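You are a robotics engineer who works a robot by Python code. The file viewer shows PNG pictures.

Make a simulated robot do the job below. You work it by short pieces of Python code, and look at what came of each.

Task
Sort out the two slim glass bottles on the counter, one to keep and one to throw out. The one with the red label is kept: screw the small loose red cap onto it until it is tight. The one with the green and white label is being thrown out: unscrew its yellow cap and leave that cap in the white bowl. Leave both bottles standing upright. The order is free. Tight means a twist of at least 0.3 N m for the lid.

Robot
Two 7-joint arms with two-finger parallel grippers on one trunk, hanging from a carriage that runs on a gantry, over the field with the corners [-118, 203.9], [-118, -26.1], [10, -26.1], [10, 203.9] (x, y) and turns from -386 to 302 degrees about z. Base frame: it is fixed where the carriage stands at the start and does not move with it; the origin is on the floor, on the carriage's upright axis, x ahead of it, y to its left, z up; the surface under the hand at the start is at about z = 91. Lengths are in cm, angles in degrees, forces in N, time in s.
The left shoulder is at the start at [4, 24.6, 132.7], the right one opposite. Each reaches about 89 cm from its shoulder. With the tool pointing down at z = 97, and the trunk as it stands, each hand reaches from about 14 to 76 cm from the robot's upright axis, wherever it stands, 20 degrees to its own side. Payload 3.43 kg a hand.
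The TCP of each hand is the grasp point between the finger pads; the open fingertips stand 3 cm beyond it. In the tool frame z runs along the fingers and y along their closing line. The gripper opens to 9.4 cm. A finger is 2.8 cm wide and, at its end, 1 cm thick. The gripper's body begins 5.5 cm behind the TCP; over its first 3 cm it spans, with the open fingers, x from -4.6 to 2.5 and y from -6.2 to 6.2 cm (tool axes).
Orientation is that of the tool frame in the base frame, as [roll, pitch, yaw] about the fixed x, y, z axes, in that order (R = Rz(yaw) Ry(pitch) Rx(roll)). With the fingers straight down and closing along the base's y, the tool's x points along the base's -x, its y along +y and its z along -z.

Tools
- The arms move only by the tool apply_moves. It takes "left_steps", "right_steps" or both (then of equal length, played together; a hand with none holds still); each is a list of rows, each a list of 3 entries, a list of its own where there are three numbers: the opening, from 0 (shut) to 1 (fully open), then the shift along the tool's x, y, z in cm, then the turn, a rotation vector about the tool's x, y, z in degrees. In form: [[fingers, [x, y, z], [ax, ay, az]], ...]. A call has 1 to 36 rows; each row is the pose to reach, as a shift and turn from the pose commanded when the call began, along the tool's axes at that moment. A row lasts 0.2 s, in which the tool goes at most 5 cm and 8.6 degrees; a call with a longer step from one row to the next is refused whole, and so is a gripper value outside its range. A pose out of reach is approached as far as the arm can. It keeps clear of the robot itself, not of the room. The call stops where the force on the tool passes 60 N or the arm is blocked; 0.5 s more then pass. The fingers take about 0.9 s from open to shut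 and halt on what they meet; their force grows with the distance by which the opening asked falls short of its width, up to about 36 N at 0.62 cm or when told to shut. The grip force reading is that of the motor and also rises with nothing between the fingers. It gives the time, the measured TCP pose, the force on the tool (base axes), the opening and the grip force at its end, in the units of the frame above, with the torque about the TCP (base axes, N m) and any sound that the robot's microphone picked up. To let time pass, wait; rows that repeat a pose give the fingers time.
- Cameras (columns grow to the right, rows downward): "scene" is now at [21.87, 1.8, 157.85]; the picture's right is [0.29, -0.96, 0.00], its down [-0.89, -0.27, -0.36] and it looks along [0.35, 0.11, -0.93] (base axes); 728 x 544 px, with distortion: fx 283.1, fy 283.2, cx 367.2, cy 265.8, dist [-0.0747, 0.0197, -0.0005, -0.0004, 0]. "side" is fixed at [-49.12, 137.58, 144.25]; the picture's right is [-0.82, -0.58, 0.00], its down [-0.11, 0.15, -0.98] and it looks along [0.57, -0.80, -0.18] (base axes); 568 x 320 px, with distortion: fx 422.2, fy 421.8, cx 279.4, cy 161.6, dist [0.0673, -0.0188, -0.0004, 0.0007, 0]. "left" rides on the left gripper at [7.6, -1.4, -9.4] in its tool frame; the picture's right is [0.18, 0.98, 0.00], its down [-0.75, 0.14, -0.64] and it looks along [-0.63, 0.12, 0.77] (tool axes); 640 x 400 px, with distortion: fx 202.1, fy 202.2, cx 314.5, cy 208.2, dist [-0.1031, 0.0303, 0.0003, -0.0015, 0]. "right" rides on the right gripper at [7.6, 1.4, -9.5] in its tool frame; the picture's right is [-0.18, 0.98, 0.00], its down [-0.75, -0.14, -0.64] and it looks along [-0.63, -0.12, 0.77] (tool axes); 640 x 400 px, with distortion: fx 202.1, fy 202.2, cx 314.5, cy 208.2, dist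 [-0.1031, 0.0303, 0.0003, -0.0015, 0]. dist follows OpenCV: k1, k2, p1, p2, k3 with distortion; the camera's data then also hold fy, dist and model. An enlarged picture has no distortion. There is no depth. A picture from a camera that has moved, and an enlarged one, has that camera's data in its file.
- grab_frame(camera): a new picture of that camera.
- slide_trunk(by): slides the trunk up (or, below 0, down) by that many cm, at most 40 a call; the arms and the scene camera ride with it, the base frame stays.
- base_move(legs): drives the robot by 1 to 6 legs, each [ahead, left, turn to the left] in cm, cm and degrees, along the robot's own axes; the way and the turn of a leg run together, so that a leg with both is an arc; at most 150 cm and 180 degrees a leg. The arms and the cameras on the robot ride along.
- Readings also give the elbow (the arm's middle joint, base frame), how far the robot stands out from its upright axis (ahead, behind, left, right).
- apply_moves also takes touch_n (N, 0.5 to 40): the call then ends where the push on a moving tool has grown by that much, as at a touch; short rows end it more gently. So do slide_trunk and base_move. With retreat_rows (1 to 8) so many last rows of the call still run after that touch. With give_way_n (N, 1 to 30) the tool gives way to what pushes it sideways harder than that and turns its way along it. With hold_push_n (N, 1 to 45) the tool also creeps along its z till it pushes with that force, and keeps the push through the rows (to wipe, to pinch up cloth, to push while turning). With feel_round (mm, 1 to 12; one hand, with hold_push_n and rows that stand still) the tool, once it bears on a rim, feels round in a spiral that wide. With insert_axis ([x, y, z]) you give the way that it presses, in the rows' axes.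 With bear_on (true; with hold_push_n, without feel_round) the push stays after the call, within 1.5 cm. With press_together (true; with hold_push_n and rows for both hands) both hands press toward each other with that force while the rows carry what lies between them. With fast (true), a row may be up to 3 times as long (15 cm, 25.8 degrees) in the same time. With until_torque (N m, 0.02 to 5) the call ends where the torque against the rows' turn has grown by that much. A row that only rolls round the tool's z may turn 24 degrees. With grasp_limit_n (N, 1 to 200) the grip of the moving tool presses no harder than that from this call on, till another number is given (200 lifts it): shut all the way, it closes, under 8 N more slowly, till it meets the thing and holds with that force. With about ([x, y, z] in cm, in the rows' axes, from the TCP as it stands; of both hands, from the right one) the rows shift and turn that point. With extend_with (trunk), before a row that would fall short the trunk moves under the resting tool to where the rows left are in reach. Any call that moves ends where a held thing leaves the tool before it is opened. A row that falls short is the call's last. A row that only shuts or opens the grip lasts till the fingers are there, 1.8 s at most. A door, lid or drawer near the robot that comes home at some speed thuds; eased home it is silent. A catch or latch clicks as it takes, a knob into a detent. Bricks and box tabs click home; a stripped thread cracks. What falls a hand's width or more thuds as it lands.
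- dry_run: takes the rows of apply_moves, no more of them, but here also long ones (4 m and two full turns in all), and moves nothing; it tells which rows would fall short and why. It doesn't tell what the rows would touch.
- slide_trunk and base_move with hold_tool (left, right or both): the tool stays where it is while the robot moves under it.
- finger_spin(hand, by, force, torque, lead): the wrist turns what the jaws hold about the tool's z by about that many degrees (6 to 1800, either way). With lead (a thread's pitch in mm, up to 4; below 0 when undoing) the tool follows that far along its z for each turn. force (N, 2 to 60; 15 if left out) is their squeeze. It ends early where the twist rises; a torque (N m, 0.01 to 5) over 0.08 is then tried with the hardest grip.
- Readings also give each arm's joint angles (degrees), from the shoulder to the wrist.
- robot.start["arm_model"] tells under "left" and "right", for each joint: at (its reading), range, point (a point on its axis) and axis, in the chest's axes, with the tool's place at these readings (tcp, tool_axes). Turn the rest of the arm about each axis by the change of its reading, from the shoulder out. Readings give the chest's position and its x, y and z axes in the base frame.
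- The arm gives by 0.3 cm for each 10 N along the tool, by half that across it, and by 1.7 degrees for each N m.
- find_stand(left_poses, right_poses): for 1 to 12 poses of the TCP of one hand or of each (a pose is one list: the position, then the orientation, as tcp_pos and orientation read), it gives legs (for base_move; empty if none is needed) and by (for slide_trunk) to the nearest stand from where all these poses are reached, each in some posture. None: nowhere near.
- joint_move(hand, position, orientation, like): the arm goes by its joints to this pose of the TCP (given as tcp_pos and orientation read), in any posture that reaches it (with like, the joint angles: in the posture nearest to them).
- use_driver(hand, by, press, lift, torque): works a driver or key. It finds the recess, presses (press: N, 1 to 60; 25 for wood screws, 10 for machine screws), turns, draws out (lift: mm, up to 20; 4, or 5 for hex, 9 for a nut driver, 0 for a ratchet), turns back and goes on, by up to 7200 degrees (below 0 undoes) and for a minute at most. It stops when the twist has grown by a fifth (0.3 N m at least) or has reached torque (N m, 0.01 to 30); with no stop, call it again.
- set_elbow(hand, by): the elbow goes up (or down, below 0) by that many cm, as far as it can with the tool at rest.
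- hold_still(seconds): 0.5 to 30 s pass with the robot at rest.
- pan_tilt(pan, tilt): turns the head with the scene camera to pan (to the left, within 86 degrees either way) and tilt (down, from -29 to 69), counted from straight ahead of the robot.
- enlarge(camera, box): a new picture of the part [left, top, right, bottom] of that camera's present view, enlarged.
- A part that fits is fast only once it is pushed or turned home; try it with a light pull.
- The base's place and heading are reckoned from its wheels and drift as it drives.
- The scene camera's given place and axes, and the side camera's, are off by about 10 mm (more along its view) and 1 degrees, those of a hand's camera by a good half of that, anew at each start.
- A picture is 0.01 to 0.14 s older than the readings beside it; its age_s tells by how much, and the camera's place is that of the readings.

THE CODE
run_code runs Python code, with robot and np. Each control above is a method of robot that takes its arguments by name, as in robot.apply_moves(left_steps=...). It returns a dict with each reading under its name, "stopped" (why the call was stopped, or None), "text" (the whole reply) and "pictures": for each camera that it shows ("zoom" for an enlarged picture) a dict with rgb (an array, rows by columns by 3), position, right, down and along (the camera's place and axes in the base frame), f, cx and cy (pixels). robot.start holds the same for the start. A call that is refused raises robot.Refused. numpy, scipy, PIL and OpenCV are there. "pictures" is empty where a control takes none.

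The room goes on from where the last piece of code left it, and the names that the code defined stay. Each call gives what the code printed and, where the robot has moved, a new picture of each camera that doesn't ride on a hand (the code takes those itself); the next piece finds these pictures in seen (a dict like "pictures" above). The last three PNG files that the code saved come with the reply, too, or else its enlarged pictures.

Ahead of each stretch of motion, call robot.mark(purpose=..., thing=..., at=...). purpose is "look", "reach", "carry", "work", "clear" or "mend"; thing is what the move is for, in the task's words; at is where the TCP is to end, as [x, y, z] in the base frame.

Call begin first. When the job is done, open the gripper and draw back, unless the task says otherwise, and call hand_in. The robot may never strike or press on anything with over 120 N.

Request:
begin()

```text
The code runs in /workdir/runs/start0.
time_s: 0.0
left_tcp_pos: [56.56, 30.43, 134.33]
left_orientation: [179.8, 0.1, -180.0]
left_contact_force: [-0.3, -0.3, -0.7]
left_ft_torque: [0.02, -0.02, -0.01]
left_finger_gap: 9.42
left_grip_force: 0.1
left_joint angles: [141.4, 17.7, -146.4, 66.6, -83.6, 56.9, 116.7]
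left_elbow: [26.86, 33.3, 156.8]
right_tcp_pos: [30.79, -9.08, 132.75]
right_orientation: [-179.9, 0.1, 179.8]
right_contact_force: [0.2, 0.2, 0.9]
right_ft_torque: [0.0, -0.02, 0.0]
right_finger_gap: 9.41
right_grip_force: 0.2
right_joint angles: [139.9, 29.0, -90.8, 123.8, -83.6, 49.2, -172.5]
right_elbow: [24.13, -38.35, 156.55]
trunk travel left (down, up): [-56.0, 22.1]
robot x, y, heading: [-0.16, -0.07, -0.1]
stands out: [61.7, 9.4, 41.3, 44.4]
chest position: [0.04, -0.01, 132.79]
chest axes: [[1.0, 0.0, 0.0], [0.0, 1.0, 0.0], [0.0, 0.0, 1.0]]
head pan, tilt: [17.0, 68.8]
at 0 s; pictures: scene, side
```

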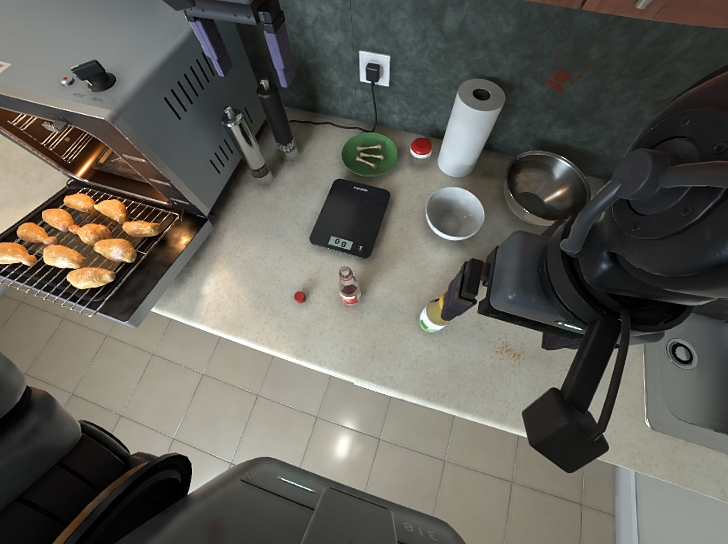

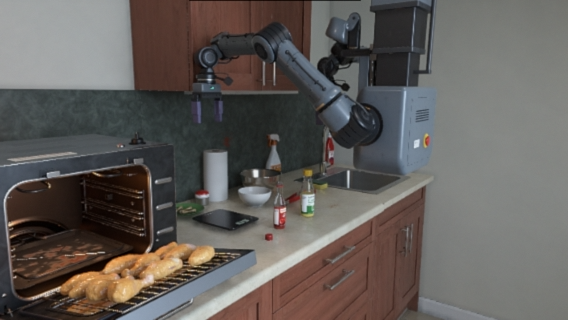

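```python
import numpy as np, cv2, json
from PIL import Image
print(robot.start.keys())
print(robot.start['arm_model'])
for k,p in robot.start['pictures'].items():
    print(k,{a:b for a,b in p.items() if a!='rgb'})
z1=robot.enlarge(camera='side',box=[240,155,340,250])
z2=robot.enlarge(camera='scene',box=[270,240,390,330])
z3=robot.enlarge(camera='scene',box=[390,170,520,350])
for z in (z1,z2,z3): print({a:b for a,b in z['pictures']['zoom'].items() if a!='rgb'}, z['pictures']['zoom']['rgb'].shape)
```

```text
dict_keys(['stopped', 'text', 'time_s', 'left_tcp_pos', 'left_orientation', 'left_contact_force', 'left_ft_torque', 'left_finger_gap', 'left_grip_force', 'left_joint angles', 'left_elbow', 'right_tcp_pos', 'right_orientation', 'right_contact_force', 'right_ft_torque', 'right_finger_gap', 'right_grip_force', 'right_joint angles', 'right_elbow', 'trunk travel left (down, up)', 'robot x, y, heading', 'stands out', 'chest position', 'chest axes', 'head pan, tilt', 'pictures', 'arm_model'])
{'left': {'at': [141.42, 17.71, -146.36, 66.64, -83.65, 56.85, 116.69], 'range': [[-66.0, 170.0], [-23.0, 147.0], [-147.0, 147.0], [2.0, 144.0], [-84.0, 84.0], [-115.0, 115.0], [-172.0, 172.0]], 'point': [[4.0, 17.32, 0.0], [4.0, 24.62, 0.0], [10.04, 27.71, 7.57], [26.49, 33.28, 24.02], [53.57, 24.51, 24.92], [56.51, 30.36, 20.65], [56.51, 30.36, 15.15]], 'axis': [[0.0, -1.0, 0.0], [-0.7817, 0.0, 0.6237], [-0.5941, -0.3043, -0.7446], [0.275, 0.7931, -0.5435], [-0.2457, -0.4886, -0.8372], [-0.8934, 0.4492, 0.0], [0.0, 0.0, 1.0]], 'slides': [False, False, False, False, False, False, False], 'tcp': [56.51, 30.36, 1.65], 'tool_axes': [[-1.0, 0.0002, 0.0], [0.0002, 1.0, 0.0], [0.0, 0.0, -1.0]]}, 'right': {'at': [139.94, 28.95, -90.79, 123.83, -83.65, 49.22, -172.46], 'range': [[-66.0, 170.0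], [-23.0, 147.0], [-147.0, 147.0], [2.0, 144.0], [-84.0, 84.0], [-115.0, 115.0], [-172.0, 172.0]], 'point': [[4.0, -17.32, 0.0], [4.0, -24.62, 0.0], [9.72, -29.54, 6.81], [24.08, -38.28, 23.82], [24.81, -9.82, 24.14], [30.68, -9.05, 19.04], [30.68, -9.05, 13.54]], 'axis': [[0.0, -1.0, 0.0], [0.7654, 0.0, -0.6435], [0.5631, -0.4841, 0.6698], [-0.7611, 0.012, 0.6485], [0.647, 0.085, 0.7577], [-0.1299, 0.9915, -0.0002], [0.0009, -0.0001, -1.0]], 'slides': [False, False, False, False, False, False, False], 'tcp': [30.69, -9.05, 0.04], 'tool_axes': [[-1.0, 0.0013, -0.0009], [0.0013, 1.0, -0.0001], [0.0009, -0.0001, -1.0]]}}
scene {'position': array([ 21.87,   1.8 , 157.85]), 'right': array([ 0.2928, -0.9562,  0.    ]), 'down': array([-0.8912, -0.2729, -0.3624]), 'along': array([ 0.3465,  0.1061, -0.932 ]), 'f': 283.1, 'cx': 367.2, 'cy': 265.8, 'fy': 283.2, 'dist': array([-0.0747,  0.0197, -0.0005, -0.0004,  0.    ]), 'model': 'radial', 'age_s': 0.026}
right {'position': array([ 23.03,  -7.54, 142.32]), 'right': array([0.1864, 0.9825, 0.0013]), 'down': array([ 0.7531, -0.1438,  0.6421]), 'along': array([ 0.631 , -0.1186, -0.7666]), 'f': 202.1, 'cx': 314.5, 'cy': 208.2, 'fy': 202.2, 'dist': array([-0.1031,  0.0303,  0.0003, -0.0015,  0.    ]), 'model': 'radial', 'age_s': 0.049}
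left {'position': array([ 48.95,  28.84, 143.78]), 'right': array([-1.836e-01,  9.830e-01,  2.000e-04]), 'down': array([0.753 , 0.1405, 0.6428]), 'along': array([ 0.6318,  0.1182, -0.766 ]), 'f': 202.1, 'cx': 314.5, 'cy': 208.2, 'fy': 202.2, 'dist': array([-0.1031,  0.0303,  0.0003, -0.0015,  0.    ]), 'model': 'radial', 'age_s': 0.052}
side {'position': array([-49.12, 137.58, 144.25]), 'right': array([-0.8163, -0.5777,  0.    ]), 'down': array([-0.1054,  0.1489, -0.9832]), 'along': array([ 0.568 , -0.8026, -0.1824]), 'f': 422.2, 'cx': 279.4, 'cy': 161.6, 'fy': 421.8, 'dist': array([ 0.0673, -0.0188, -0.0004,  0.0007,  0.    ]), 'model': 'radial', 'age_s': 0.038}
{'position': array([-49.12, 137.58, 144.25]), 'right': array([-0.8163, -0.5777,  0.    ]), 'down': array([-0.1054,  0.1489, -0.9832]), 'along': array([ 0.568 , -0.8026, -0.1824]), 'f': 1420.4, 'cx': 248.4, 'cy': 22.2, 'age_s': 0.038} (319, 568, 3)
{'position': array([ 21.87,   1.8 , 157.85]), 'right': array([ 0.2928, -0.9562,  0.    ]), 'down': array([-0.8912, -0.2729, -0.3624]), 'along': array([ 0.3465,  0.1061, -0.932 ]), 'f': 1687.4, 'cx': 588.8, 'cy': 155.2, 'age_s': 0.026} (543, 728, 3)
{'position': array([ 21.87,   1.8 , 157.85]), 'right': array([ 0.2928, -0.9562,  0.    ]), 'down': array([-0.8912, -0.2729, -0.3624]), 'along': array([ 0.3465,  0.1061, -0.932 ]), 'f': 829.9, 'cx': 99.8, 'cy': 288.8, 'age_s': 0.026} (543, 728, 3)
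at 0 s; pictures: 002_zoom.png, 003_zoom.png, 004_zoom.png
```

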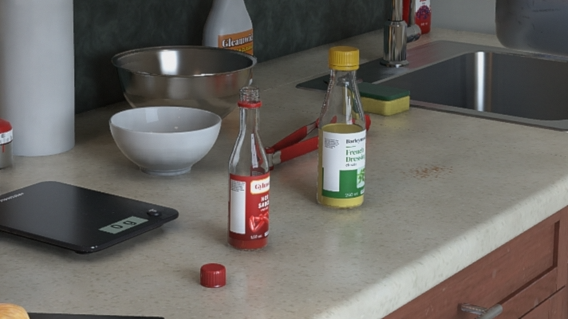

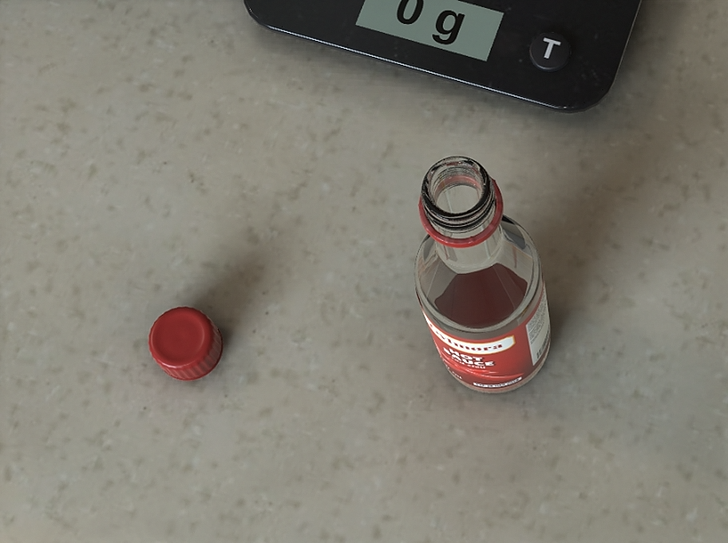

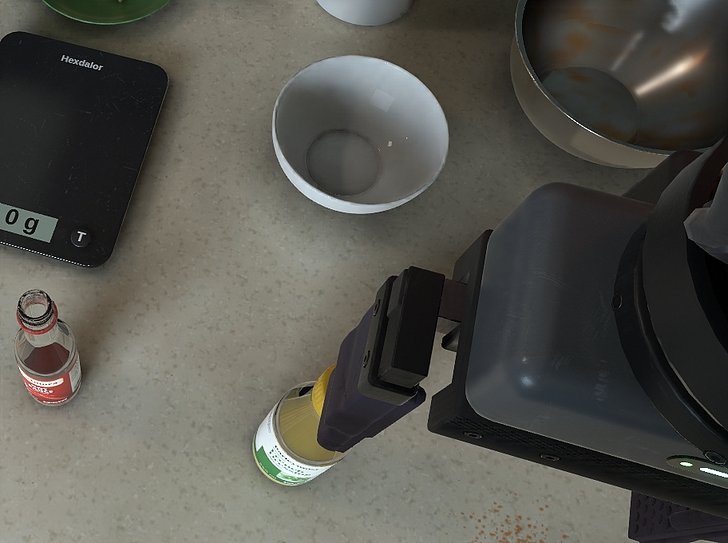

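```python
P0={k:v for k,v in robot.start['pictures'].items()}
for k in ('left','right'):
    Image.fromarray(P0[k]['rgb']).resize((1280,800),Image.LANCZOS).save(f'{k}0.png')
z4=robot.enlarge(camera='side',box=[255,160,335,245])
Image.fromarray(z4['pictures']['zoom']['rgb']).resize((1136,638),Image.LANCZOS).save('s.png')
print({a:b for a,b in z4['pictures']['zoom'].items() if a!='rgb'},z4['pictures']['zoom']['rgb'].shape)
```

```text
{'position': array([-49.12, 137.58, 144.25]), 'right': array([-0.8163, -0.5777,  0.    ]), 'down': array([-0.1054,  0.1489, -0.9832]), 'along': array([ 0.568 , -0.8026, -0.1824]), 'f': 1587.6, 'cx': 225.3, 'cy': 5.9, 'age_s': 0.038} (319, 568, 3)
at 0 s; pictures: left0.png, right0.png, s.png
```

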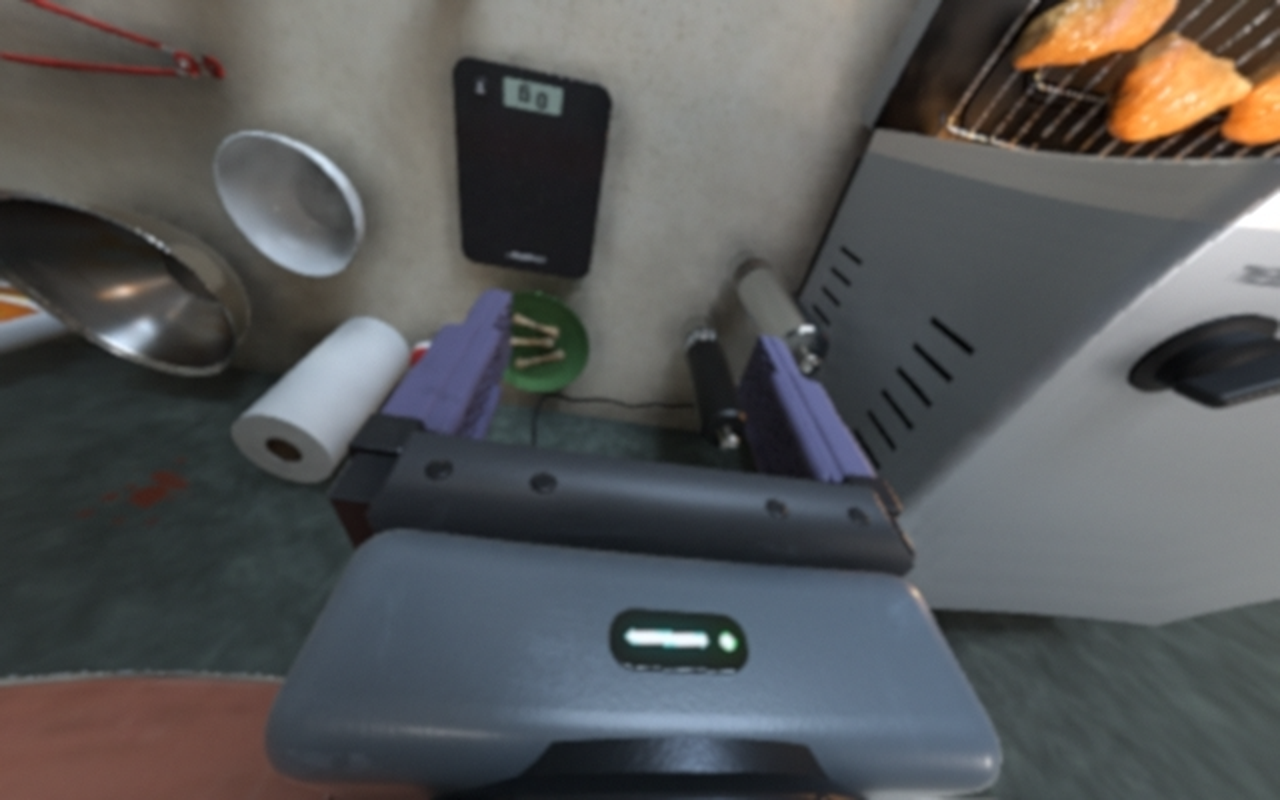

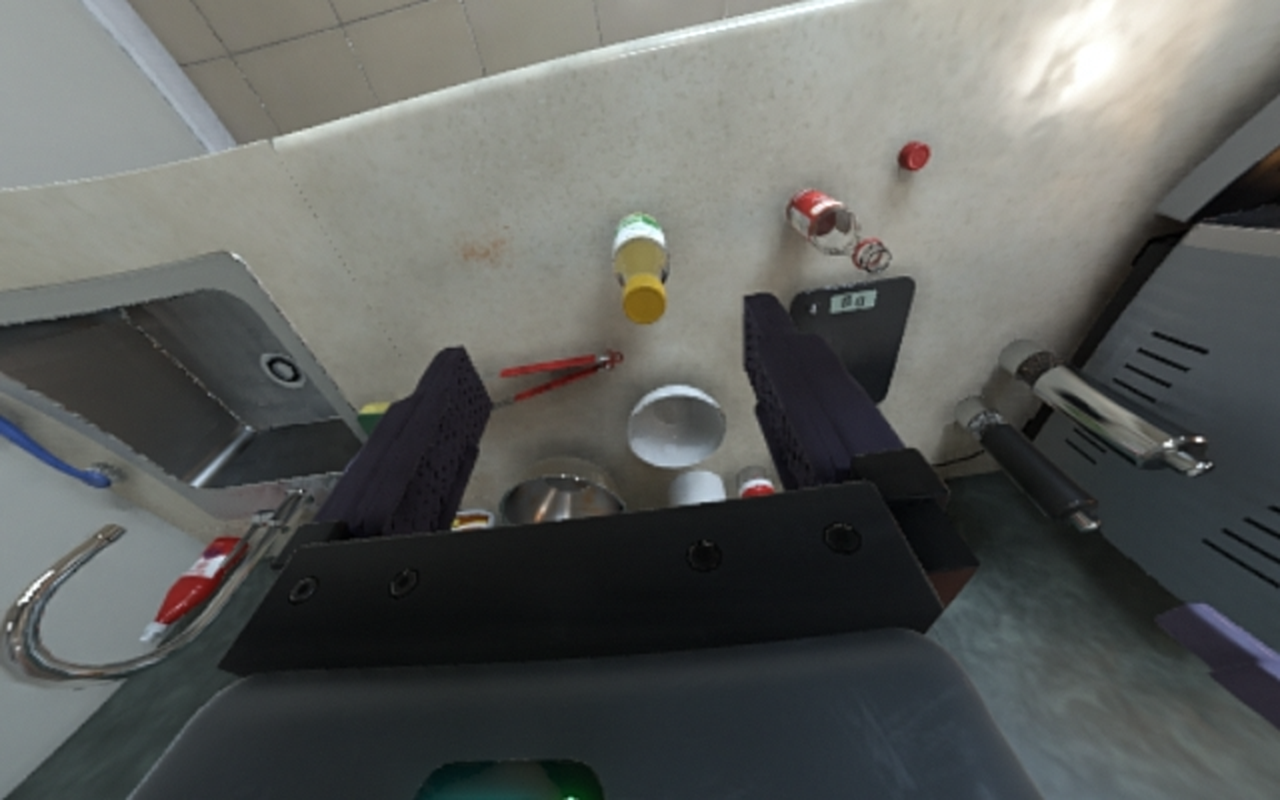

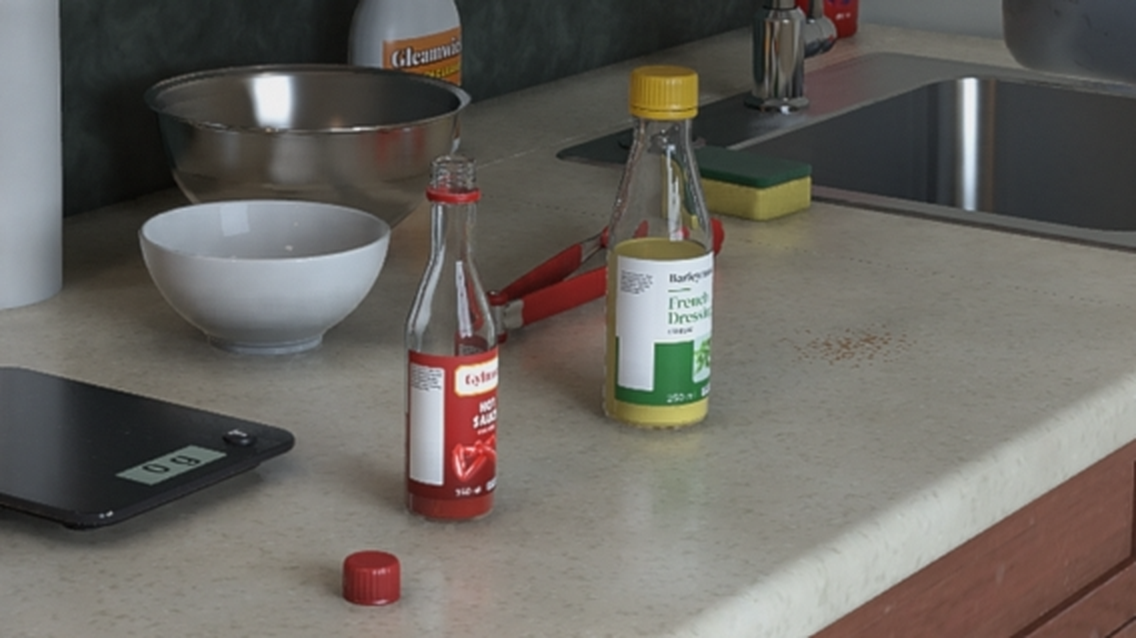

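```python
from scipy.spatial.transform import Rotation as Rot, Slerp
np.set_printoptions(precision=2,suppress=True,linewidth=150)
def ray(p,u,v):
    fx=p['f'];fy=p.get('fy',fx)
    if p.get('dist') is not None:
        K=np.array([[fx,0,p['cx']],[0,fy,p['cy']],[0,0,1.]])
        x,y=cv2.undistortPointsIter(np.array([[[u,v]]],float),K,np.array(p['dist'],float),None,None,(3,100,1e-9))[0,0]
    else: x,y=(u-p['cx'])/fx,(v-p['cy'])/fy
    d=x*np.array(p['right'])+y*np.array(p['down'])+np.array(p['along'])
    return np.array(p['position'],float),d/np.linalg.norm(d)
def proj(p,X):
    X=np.atleast_2d(X)-np.array(p['position'])
    c=np.stack([X@np.array(p['right']),X@np.array(p['down']),X@np.array(p['along'])],1)
    fx=p['f'];fy=p.get('fy',fx)
    K=np.array([[fx,0,p['cx']],[0,fy,p['cy']],[0,0,1.]])
    d=np.array(p['dist'],float) if p.get('dist') is not None else np.zeros(5)
    return cv2.projectPoints(c,np.zeros(3),np.zeros(3),K,d)[0][:,0]
def atz(p,u,v,z):
    o,d=ray(p,u,v);return o+d*(z-o[2])/d[2]
def tri(rs):
    A=np.zeros((3,3));b=np.zeros(3)
    for o,d in rs:
        M=np.eye(3)-np.outer(d,d);A+=M;b+=M@o
    X=np.linalg.solve(A,b)
    return X,[round(float(np.linalg.norm(np.cross(X-o,d))),2) for o,d in rs]
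Z=lambda r:r['pictures']['zoom']
S=Z(z4);C=Z(z2);C3=Z(z3);R0=P0['right']
for n,a,b,c in [('redcap top',(371,558),(180,336),(918,157)),('red mouth',(453,160),(456,184),(877,260))]:
    rs=[ray(S,a[0]/2,a[1]/2),ray(C,*b),ray(R0,c[0]/2,c[1]/2)]
    print(n,tri(rs),tri(rs[:2]),tri(rs[1:]),tri(rs[::2]))
print('ycap',tri([ray(S,664/2,72/2),ray(R0,645/2,304/2)]))
print('bowl',tri([ray(S,264/2,229/2),ray(C3,361,130),ray(R0,677/2,430/2)]))
z5=robot.enlarge(camera='right',box=[380,55,480,145])
z6=robot.enlarge(camera='right',box=[270,95,380,245])
```

```text
redcap top (array([34.45, 23.67, 91.62]), [1.38, 0.82, 0.91]) (array([35.06, 23.45, 91.55]), [1.01, 1.01]) (array([33.31, 21.99, 94.32]), [0.34, 0.34]) (array([34.45, 24.27, 91.77]), [1.06, 1.06])
red mouth (array([ 38.58,  11.8 , 107.92]), [1.04, 0.64, 0.63]) (array([ 38.99,  11.62, 107.96]), [0.78, 0.78]) (array([ 37.59,  11.01, 109.23]), [0.25, 0.25]) (array([ 38.63,  12.26, 107.98]), [0.77, 0.77])
ycap (array([ 38.97,  -8.55, 108.99]), [0.9, 0.9])
bowl (array([66.29, -7.95, 95.84]), [1.3, 0.75, 0.67])
at 0 s; pictures: 006_zoom.png, 007_zoom.png
```

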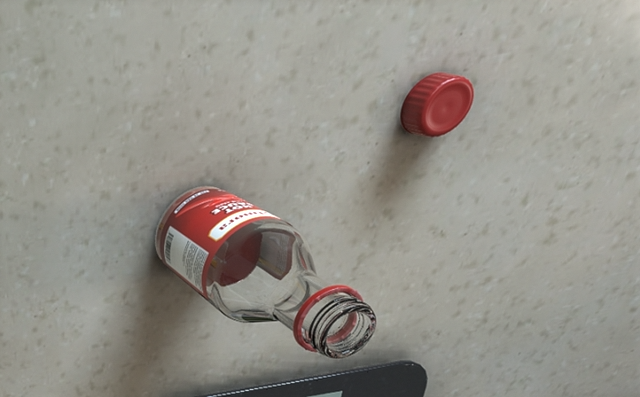

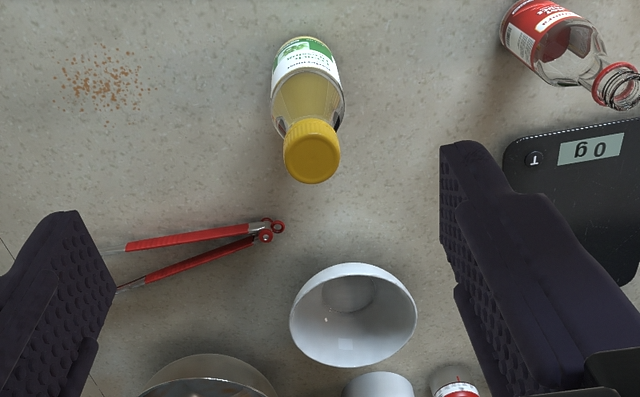

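```python
SC=P0['scene']
for uv in [(160,313),(355,383),(520,432),(615,466),(300,110),(420,136),(600,180),(212,222),(135,327)]:
    print(uv,atz(SC,*uv,91))
a=robot.enlarge(camera='side',box=[160,10,330,135])
Image.fromarray(Z(a)['rgb']).resize((1136,638),Image.LANCZOS).save('a.png')
b=robot.enlarge(camera='side',box=[280,0,460,190])
Image.fromarray(Z(b)['rgb']).resize((1136,638),Image.LANCZOS).save('b.png')
Image.fromarray(SC['rgb']).resize((1456,1088),Image.LANCZOS).save('c.png')
```

```text
(160, 313) [19.8 54.6 91. ]
(355, 383) [19.4   3.86 91.  ]
(520, 432) [ 19.83 -33.02  91.  ]
(615, 466) [ 18.81 -53.6   91.  ]
(300, 110) [93.32 47.05 91.  ]
(420, 136) [93.51  6.34 91.  ]
(600, 180) [ 94.21 -50.16  91.  ]
(212, 222) [46.57 54.18 91.  ]
(135, 327) [14.78 58.89 91.  ]
at 0 s; pictures: a.png, b.png, c.png
```

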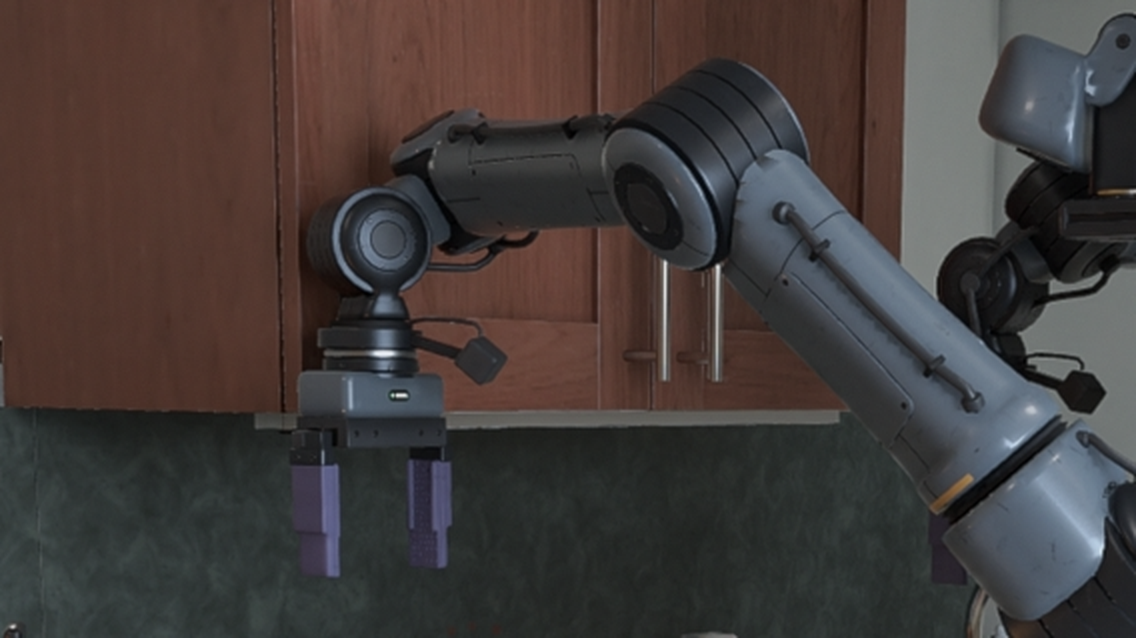

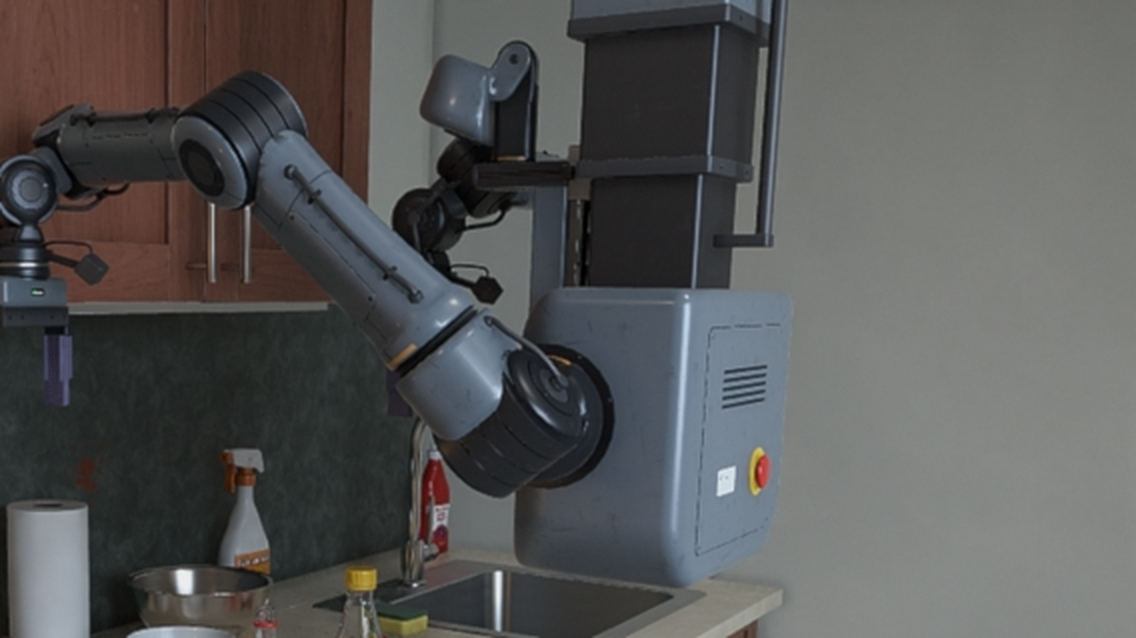

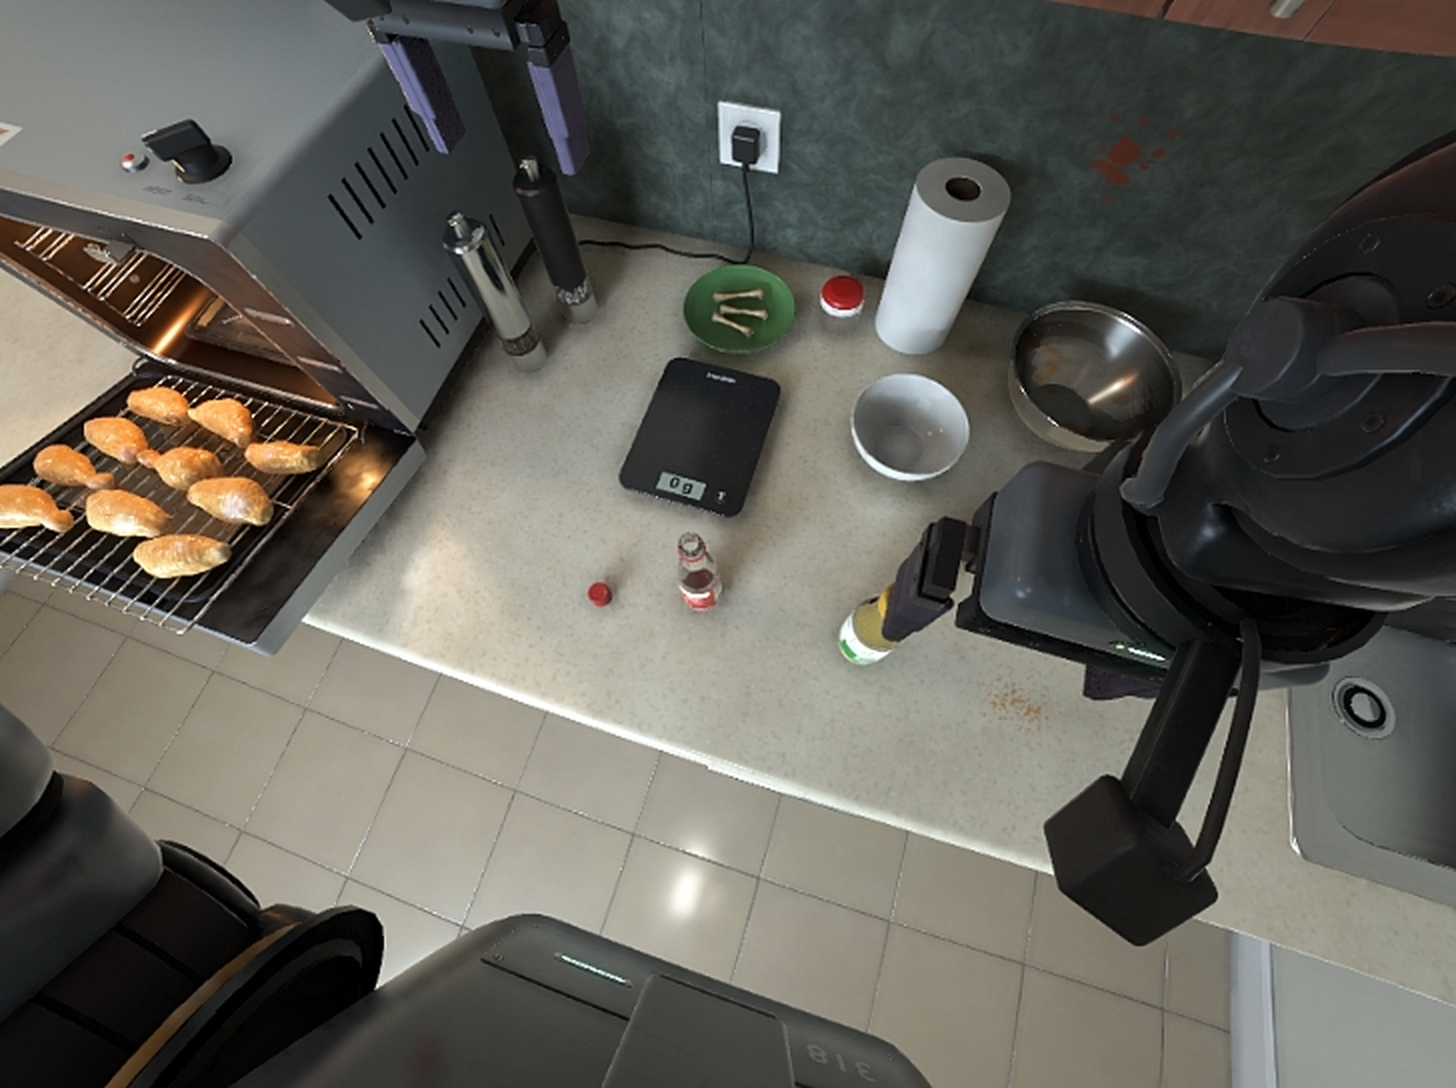

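```python
from scipy.optimize import least_squares
AM=robot.start['arm_model']
def fk(h,q,chest=np.array([0.04,0,132.79])):
    m=AM[h];R=np.eye(3);t=np.zeros(3);pts=[]
    for i in range(7):
        p=np.array(m['point'][i]);a=np.array(m['axis'][i]);a=a/np.linalg.norm(a)
        pts.append(R@p+t+chest)
        Ri=Rot.from_rotvec(a*np.radians(q[i]-m['at'][i])).as_matrix()
        t=t+R@(p-Ri@p);R=R@Ri
    T=np.array(m['tool_axes']).T
    return R@np.array(m['tcp'])+t+chest,Rot.from_matrix(R@T).as_matrix(),np.array(pts)
def ik(h,p,Rm,q0,w=0.002,chest=np.array([0.04,0,132.79])):
    rg=np.array(AM[h]['range']);q0=np.clip(q0,rg[:,0]+.01,rg[:,1]-.01)
    def f(q):
        a,b,_=fk(h,q,chest)
        return np.r_[a-p,20*Rot.from_matrix(b@Rm.T).as_rotvec(),w*(q-q0)]
    s=least_squares(f,q0,bounds=(rg[:,0],rg[:,1]),max_nfev=60)
    return s.x,np.linalg.norm(s.fun[:6])
def sideR(psi,th):
    ps,t=np.radians([psi,th])
    z=np.array([np.cos(ps)*np.cos(t),np.sin(ps)*np.cos(t),-np.sin(t)])
    x=np.array([np.cos(ps)*np.sin(t),np.sin(ps)*np.sin(t),np.cos(t)])
    return np.stack([x,np.cross(z,x),z],1)
def downR(yaw): return Rot.from_euler('xyz',[180,0,yaw],degrees=True).as_matrix()
eul=lambda R:Rot.from_matrix(R).as_euler('xyz',degrees=True)
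mat=lambda e:Rot.from_euler('xyz',e,degrees=True).as_matrix()
rng=np.random.default_rng(0)
mid=np.array(AM['right']['range']).mean(1)
for nm,p in (('red',[38.2,11.5,97.5]),('yel',[38.7,-9,97.5])):
  for psi in (20,35,50):
    for th in (10,):
        q,e=ik('right',np.array(p),sideR(psi,th),np.array([0,30,0,80,0,0,0.]))
        print(nm,psi,th,q,round(e,2),fk('right',q)[2][3:6].ravel())
qL=np.array(AM['left']['at'])
for nm,p in (('cap',[34,23,94]),('red',[38.2,11.5,111]),('yel',[38.7,-9,111]),('bowl',[65,-8,98])):
    for yaw in (180,90,0,-90):
        q,e=ik('left',np.array(p),downR(yaw),np.r_[qL[:6],116-(180-yaw)])
        print(nm,yaw,q,round(e,2),fk('left',q)[2][3:6].ravel())
```

```text
red 20 10 [  27.76    6.63 -103.65   98.96   80.9   -34.67 -172.  ] 0.01 [ 19.23 -25.51 102.36  14.17   2.09  97.56  20.62   5.1  100.78]
red 35 10 [  10.86   17.3   -78.34  108.8    41.75  -22.48 -172.  ] 0.0 [ 10.93 -31.77 100.25  16.87  -3.95  99.13  22.87   0.77 100.79]
red 50 10 [  10.58   23.67  -68.22  111.28   15.19  -18.29 -162.68] 0.0 [ 11.1  -35.56 101.36  21.77  -9.21  99.77  26.17  -2.84 100.79]
yel 20 10 [ -15.03   34.65  -50.28  125.09   36.08  -14.11 -172.  ] 0.0 [ -1.6  -41.9  104.04  13.89 -18.32 100.25  21.12 -15.4  100.79]
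yel 35 10 [ -13.27   44.05  -44.01  125.23   17.06   -9.8  -159.38] 0.0 [  0.3  -46.61 107.11  17.25 -24.59 100.9   23.37 -19.74 100.79]
yel 50 10 [  -8.54   50.18  -39.71  122.48   -0.07   -0.49 -150.2 ] 0.0 [  2.98 -49.36 109.46  21.75 -29.26 102.09  26.67 -23.34 100.79]
cap 180 [ 109.86   37.71 -143.03  127.41  -47.91   -9.62  168.49] 0.0 [ 31.18  43.86 139.94  35.28  23.26 120.71  34.    23.   113.  ]
cap 90 [ 109.86   37.71 -143.03  127.41  -47.91   -9.62   78.49] 0.0 [ 31.18  43.86 139.94  35.28  23.26 120.71  34.    23.   113.  ]
cap 0 [ 109.86   37.71 -143.03  127.41  -47.9    -9.62  -11.51] 0.0 [ 31.18  43.86 139.94  35.28  23.26 120.71  34.    23.   113.  ]
cap -90 [ 109.86   37.71 -143.03  127.41  -47.91   -9.62 -101.51] 0.0 [ 31.18  43.86 139.94  35.28  23.26 120.71  34.    23.   113.  ]
red 180 [102.87  33.41 -96.01 119.75 -84.    12.57 172.  ] 2.21 [ 33.35  40.68 139.15  38.69  12.76 137.56  40.04  12.62 129.86]
red 90 [ 126.56   25.01 -122.72  125.14  -58.76   18.27   95.63] 0.0 [ 30.6   36.57 150.38  35.76  11.74 137.42  38.2   11.5  130.  ]
red 0 [ 126.56   25.01 -122.72  125.14  -58.76   18.27    5.63] 0.0 [ 30.6   36.57 150.38  35.76  11.74 137.42  38.2   11.5  130.  ]
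red -90 [ 126.56   25.01 -122.72  125.14  -58.76   18.27  -84.37] 0.0 [ 30.6   36.57 150.38  35.76  11.74 137.42  38.2   11.5  130.  ]
yel 180 [102.74  -4.97 -96.58  85.04 -84.    18.57 172.  ] 3.84 [ 36.78  18.6  139.82  40.55  -9.53 137.39  42.35  -9.45 129.78]
yel 90 [ 116.46   -5.37 -108.78   97.61  -65.31   23.35  103.71] 0.0 [ 34.44  18.51 146.8   35.69  -8.27 137.17  38.7   -9.   130.  ]
yel 0 [ 116.46   -5.37 -108.78   97.61  -65.31   23.35   13.7 ] 0.0 [ 34.44  18.51 146.8   35.69  -8.27 137.17  38.7   -9.   130.  ]
yel -90 [ 116.46   -5.37 -108.78   97.61  -65.31   23.35  -76.3 ] 0.0 [ 34.44  18.51 146.8   35.69  -8.27 137.17  38.7   -9.   130.  ]
bowl 180 [  92.18  -23.   -147.     30.57  -44.28   45.71  165.92] 2.88 [ 34.64   9.82 131.33  56.4   -6.19 122.33  62.22  -5.29 117.19]
bowl 90 [  92.18  -23.   -147.     30.57  -44.29   45.71   75.92] 2.88 [ 34.64   9.82 131.33  56.4   -6.19 122.33  62.22  -5.29 117.19]
bowl 0 [  92.18  -23.   -147.     30.57  -44.29   45.71  -14.08] 2.88 [ 34.64   9.82 131.33  56.4   -6.19 122.33  62.22  -5.29 117.19]
bowl -90 [  92.18  -23.   -147.     30.57  -44.29   45.71 -104.08] 2.88 [ 34.64   9.82 131.33  56.4   -6.19 122.33  62.22  -5.29 117.19]
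at 0 s; pictures: none, as the robot has not moved
```

```python
from scipy.special import comb
last=robot.start
def pose(h,r=None):
    r=r or last
    return np.array(r[h+'_tcp_pos'],float),mat(r[h+'_orientation'])
def ease(n,a=0.25):
    t=(np.arange(n)+.5)/n; v=np.minimum(1,np.minimum(t,1-t)/a); s=np.cumsum(v); return s/s[-1]
def bez(P,s):
    P=np.array(P,float);n=len(P)-1
    return sum(comb(n,i)*((1-s)**(n-i)*s**i)[:,None]*P[i] for i in range(n+1))
def path(h,ctrl,R1,n,g0,g1,start=None,rs=None,gs=None):
    p0,R0=start or pose(h); s=ease(n)
    ps=bez([p0]+list(ctrl),s)
    sr=s if rs is None else rs(s); sg=s if gs is None else gs(s)
    Rs=Slerp([0,1],Rot.from_matrix([R0,R1]))(np.clip(sr,0,1)).as_matrix()
    return [(g0+(g1-g0)*float(np.clip(k,0,1)),p,R) for k,p,R in zip(sg,ps,Rs)]
def rows(h,pa,start=None):
    p0,R0=start or pose(h)
    return [[float(g),[float(x) for x in R0.T@(p-p0)],[float(x) for x in Rot.from_matrix(R0.T@R).as_rotvec(degrees=True)]] for g,p,R in pa]
def show(r):
    print('stopped',r['stopped']); print(r['text'])
def gpts(g):
    w=g*4.7;L=[]
    for s in (-1,1):
        for x in (-1.4,1.4):
            for z in np.linspace(-5.5,3,6):
                L+= [[x,s*w,z],[x,s*(w+1.6),z]]
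    for x in (-4.6,-1,2.5):
        for y in np.linspace(-6.2,6.2,6):
            for z in (-5.5,-8.5,-11): L.append([x,y,z])
    for z in (-13,-16,-19,-22):
        for a in range(0,360,45): L.append([5*np.cos(np.radians(a)),5*np.sin(np.radians(a)),z])
    for x in (6.5,11):
        for y in (-3.5,3.5):
            for z in (-8,-12.5): L.append([x,y,z])
    return np.array(L)
OB={'red':[38.2,11.5,2.4,109],'yel':[38.7,-9,3,110.5]}
def clear(pa):
    out={k:99 for k in OB};zmin=999
    for g,p,R in pa:
        X=gpts(g)@R.T+p;zmin=min(zmin,X[:,2].min())
        for k,(x,y,r,zt) in OB.items():
            d=np.hypot(np.maximum(0,np.hypot(X[:,0]-x,X[:,1]-y)-r),np.maximum(0,X[:,2]-zt))
            out[k]=round(min(out[k],d.min()),1)
    return out,round(zmin,1)
def hh(pa,pb):
    from scipy.spatial.distance import cdist
    return min(cdist(gpts(a[0])@a[2].T+a[1],gpts(b[0])@b[2].T+b[1]).min() for a,b in zip(pa,pb))
RS=sideR(38,10)
preR=np.array([38.2,11.5,97.3])-10.5*RS[:,2]
n=26
pR=path('right',[[27,-4,122],preR-5*RS[:,2]+[0,0,3],preR],RS,n,1,0.9)
pL=path('left',[[44,26,126],[34,23,112],[34,23,100.5]],downR(135),n,1,0.55)
print(clear(pR),clear(pL),hh(pL,pR))
q=np.array(AM['right']['at'])
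for g,p,R in pR:
    q,e=ik('right',p,R,q,w=0.01)
print(q,e,fk('right',q)[2][3:6])
d=robot.dry_run(left_steps=rows('left',pL),right_steps=rows('right',pR));print(d['text'],d.keys())
```

```text
({'red': np.float64(5.9), 'yel': np.float64(3.3)}, np.float64(95.5)) ({'red': np.float64(3.5), 'yel': np.float64(21.9)}, np.float64(97.5)) 7.999455843402775
[  32.96   27.   -116.78  122.9    72.97  -26.39 -169.86] 0.0003145298960290123 [[ 19.97 -37.51 105.64]
 [  9.78 -11.48 100.26]
 [ 15.31  -6.39 102.42]]
right hand would fall short: row 10, 11, 12, 13, 14, 15, 16, 17, 18, 19, 20, 21, 22, 23, 24, 25, 26 (row 10: joint 4 at its end (1 is at the shoulder); short by 2.1 cm and 7.0 degrees; another posture of the arm reaches the last pose; with extend_with the robot looks for a place from which the rows are in reach) dict_keys(['stopped', 'text', 'right hand would fall short', 'pictures'])
at 0 s; pictures: scene, side
```

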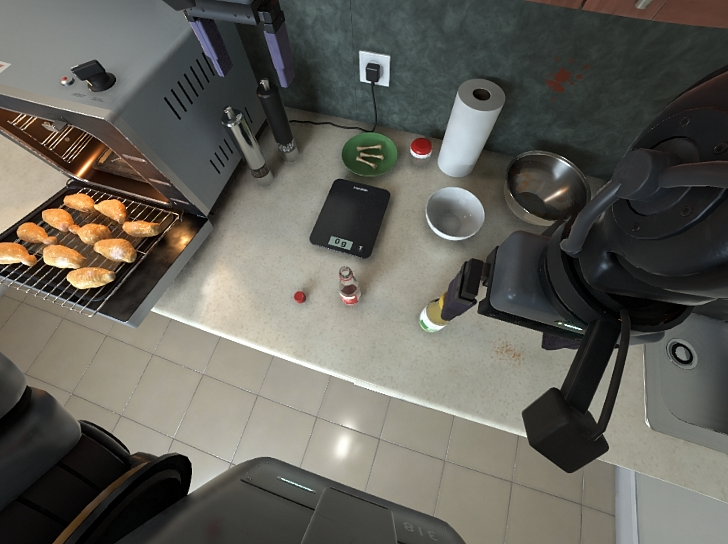

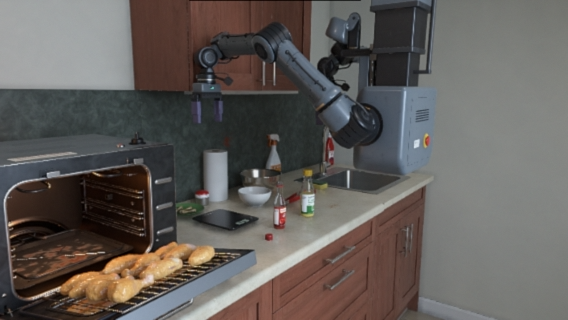

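```python
q=np.array(AM['right']['at'])
for g,p,R in pR:
    q,e=ik('right',p,R,q,w=0.01);print(q,round(e,2),p)
rg=np.array(AM['right']['range'])
def sols(h,p,R,N=60):
    out=[]
    for i in range(N):
        q,e=ik(h,np.array(p),R,rng.uniform(rg[:,0],rg[:,1]),w=1e-4)
        if e<0.05: out.append(q)
    out=sorted(out,key=lambda q:q[6]);o2=[]
    for q in out:
        if not any(np.abs(q-k).max()<15 for k in o2): o2.append(q)
    return o2
for p in (preR,[38.2,11.5,97.3],[38.7,-9,97.3]):
    print(p)
    for q in sols('right',p,RS): print('  ',q,fk('right',q)[2][3])
```

```text
[ 139.57   29.17  -90.73  124.1   -83.28   48.92 -171.54] 0.0 [ 30.75  -9.02 132.62]
[ 138.56   29.94  -90.15  124.87  -82.17   48.43 -168.99] 0.0 [ 30.61  -8.84 132.24]
[ 136.84   31.2   -89.24  126.18  -80.29   47.48 -164.81] 0.0 [ 30.4   -8.54 131.58]
[ 134.42   32.96  -88.09  128.07  -77.62   45.87 -159.13] 0.0 [ 30.11  -8.11 130.63]
[ 131.31   35.17  -86.89  130.56  -74.18   43.31 -152.17] 0.0 [ 29.76  -7.55 129.36]
[ 127.56   37.75  -85.9   133.64  -70.06   39.47 -144.36] 0.01 [ 29.36  -6.87 127.75]
[ 123.21   40.59  -85.44  137.23  -65.43   33.91 -136.21] 0.01 [ 28.94  -6.06 125.77]
[ 118.9    43.13  -85.75  140.67  -61.16   27.29 -129.36] 0.01 [ 28.57  -5.24 123.74]
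[ 114.5    45.33  -86.79  143.81  -57.25   19.66 -123.87] 0.0 [ 28.25  -4.42 121.67]
[  86.84   41.86  -62.87  144.    -73.58   11.41 -122.21] 0.79 [ 27.99  -3.6  119.58]
[  67.28   36.36  -48.4   144.    -84.      3.03 -121.54] 1.53 [ 27.78  -2.79 117.48]
[  55.97   35.36  -44.4   144.    -84.     -4.9  -122.29] 2.14 [ 27.63  -1.99 115.4 ]
[  42.65   33.39  -38.84  144.    -84.    -13.52 -125.24] 2.46 [ 27.54  -1.2  113.36]
[  27.03   29.36  -31.32  144.    -84.    -22.56 -131.23] 2.45 [ 27.51  -0.43 111.37]
[   9.71   21.72  -22.2   144.    -84.    -31.35 -141.21] 2.02 [ 27.55   0.32 109.45]
[  -7.39    9.44  -12.86  144.    -84.    -38.58 -155.24] 1.16 [ 27.64   1.05 107.62]
[ -21.05    1.44   -9.37  144.    -75.62  -42.05 -170.72] 0.05 [ 27.8    1.75 105.91]
[  -6.16   38.82  -44.59  142.22  -18.69  -36.4  -172.  ] 0.54 [ 28.03   2.42 104.32]
[  26.73   47.55  -91.32  138.76   23.46  -32.81 -172.  ] 0.46 [ 28.32   3.07 102.88]
[  42.14   39.65 -116.15  134.49   50.09  -31.41 -172.  ] 0.2 [ 28.68   3.67 101.61]
[  42.24   34.05 -121.01  130.81   61.85  -30.25 -172.  ] 0.05 [ 29.04   4.15 100.68]
[  38.51   31.47 -119.56  127.95   66.36  -28.7  -171.8 ] 0.0 [ 29.37   4.53 100.03]
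[  35.96   29.52 -118.38  125.72   69.4   -27.6  -171.08] 0.0 [29.66  4.8  99.59]
[  34.26   28.12 -117.5   124.15   71.42  -26.9  -170.43] 0.0 [29.87  4.99 99.32]
[  33.28   27.28 -116.96  123.21   72.59  -26.52 -170.01] 0.0 [30.01  5.1  99.17]
[  32.96   27.   -116.78  122.9    72.97  -26.39 -169.86] 0.0 [30.05  5.13 99.12]
[30.05  5.13 99.12]
   [  25.08   29.69 -107.64  123.61   65.29  -23.64 -172.  ] [ 16.28 -38.81 104.4 ]
   [  41.     22.67 -126.42  122.     81.82  -29.88 -167.77] [ 23.78 -35.35 107.25]
   [  77.47   -5.38 -135.65  123.46  -67.23 -114.16    8.56] [ 36.28 -19.27 123.34]
   [-42.74  -1.36 -28.99 126.35 -12.15 -12.92 159.56] [-16.9  -22.3  106.08]
   [-26.01  19.02 -49.82 126.29  15.48 -13.16 170.3 ] [ -8.53 -33.4  102.42]
[38.2, 11.5, 97.3]
   [   7.53   18.01  -72.88  109.57   33.69  -20.73 -172.  ] [  9.3  -32.25 100.06]
   [  20.83   20.47  -88.15  108.6    44.97  -25.14 -163.92] [ 15.81 -33.54 102.15]
   [  34.34   19.65 -103.78  107.41   55.7   -30.77 -156.18] [ 22.   -33.15 105.19]
   [  50.61   13.78 -123.38  105.56   69.08  -39.93 -146.57] [ 28.86 -30.16 110.19]
   [  65.51    1.49 -143.49  103.03   84.    -52.83 -136.52] [ 33.86 -23.64 116.45]
   [-33.49 -23.   -21.29 110.3  -21.77 -17.58 149.02] [-10.48 -10.34 105.54]
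   [-24.44  -6.66 -34.45 110.79  -4.28 -15.48 161.29] [ -7.44 -18.93 101.28]
   [-13.91   5.51 -47.75 110.68  11.02 -15.95 172.  ] [ -2.07 -25.57  99.34]
[38.7, -9, 97.3]
   [ -29.27   16.88  -10.84  124.38  -21.46   -8.73 -170.7 ] [ -9.2  -33.89 102.86]
   [ -20.98   36.85  -29.9   124.7     1.83   -7.53 -161.73] [ -3.46 -43.68 105.63]
   [ 169.26  133.26  134.39  124.52   15.46   -8.15 -156.46] [  1.55 -47.75 107.97]
   [  -8.84   47.96  -48.27  124.48   17.41   -8.32 -155.73] [  2.35 -48.21 108.34]
   [   5.57   53.77  -67.15  124.1    29.1    -9.75 -151.3 ] [  7.42 -50.24 110.67]
   [  22.11   55.95  -87.68  123.58   39.59  -11.68 -147.43] [ 12.27 -50.94 112.87]
   [  40.12   54.42 -109.99  122.87   50.65  -14.37 -143.55] [ 17.47 -50.46 115.2 ]
   [  55.     49.27 -129.42  121.98   61.76  -17.77 -139.94] [ 22.51 -48.71 117.44]
   [  66.77   40.1  -147.    120.71   74.84  -22.61 -136.27] [ 27.82 -45.14 119.73]
at 0 s; pictures: none, as the robot has not moved
```

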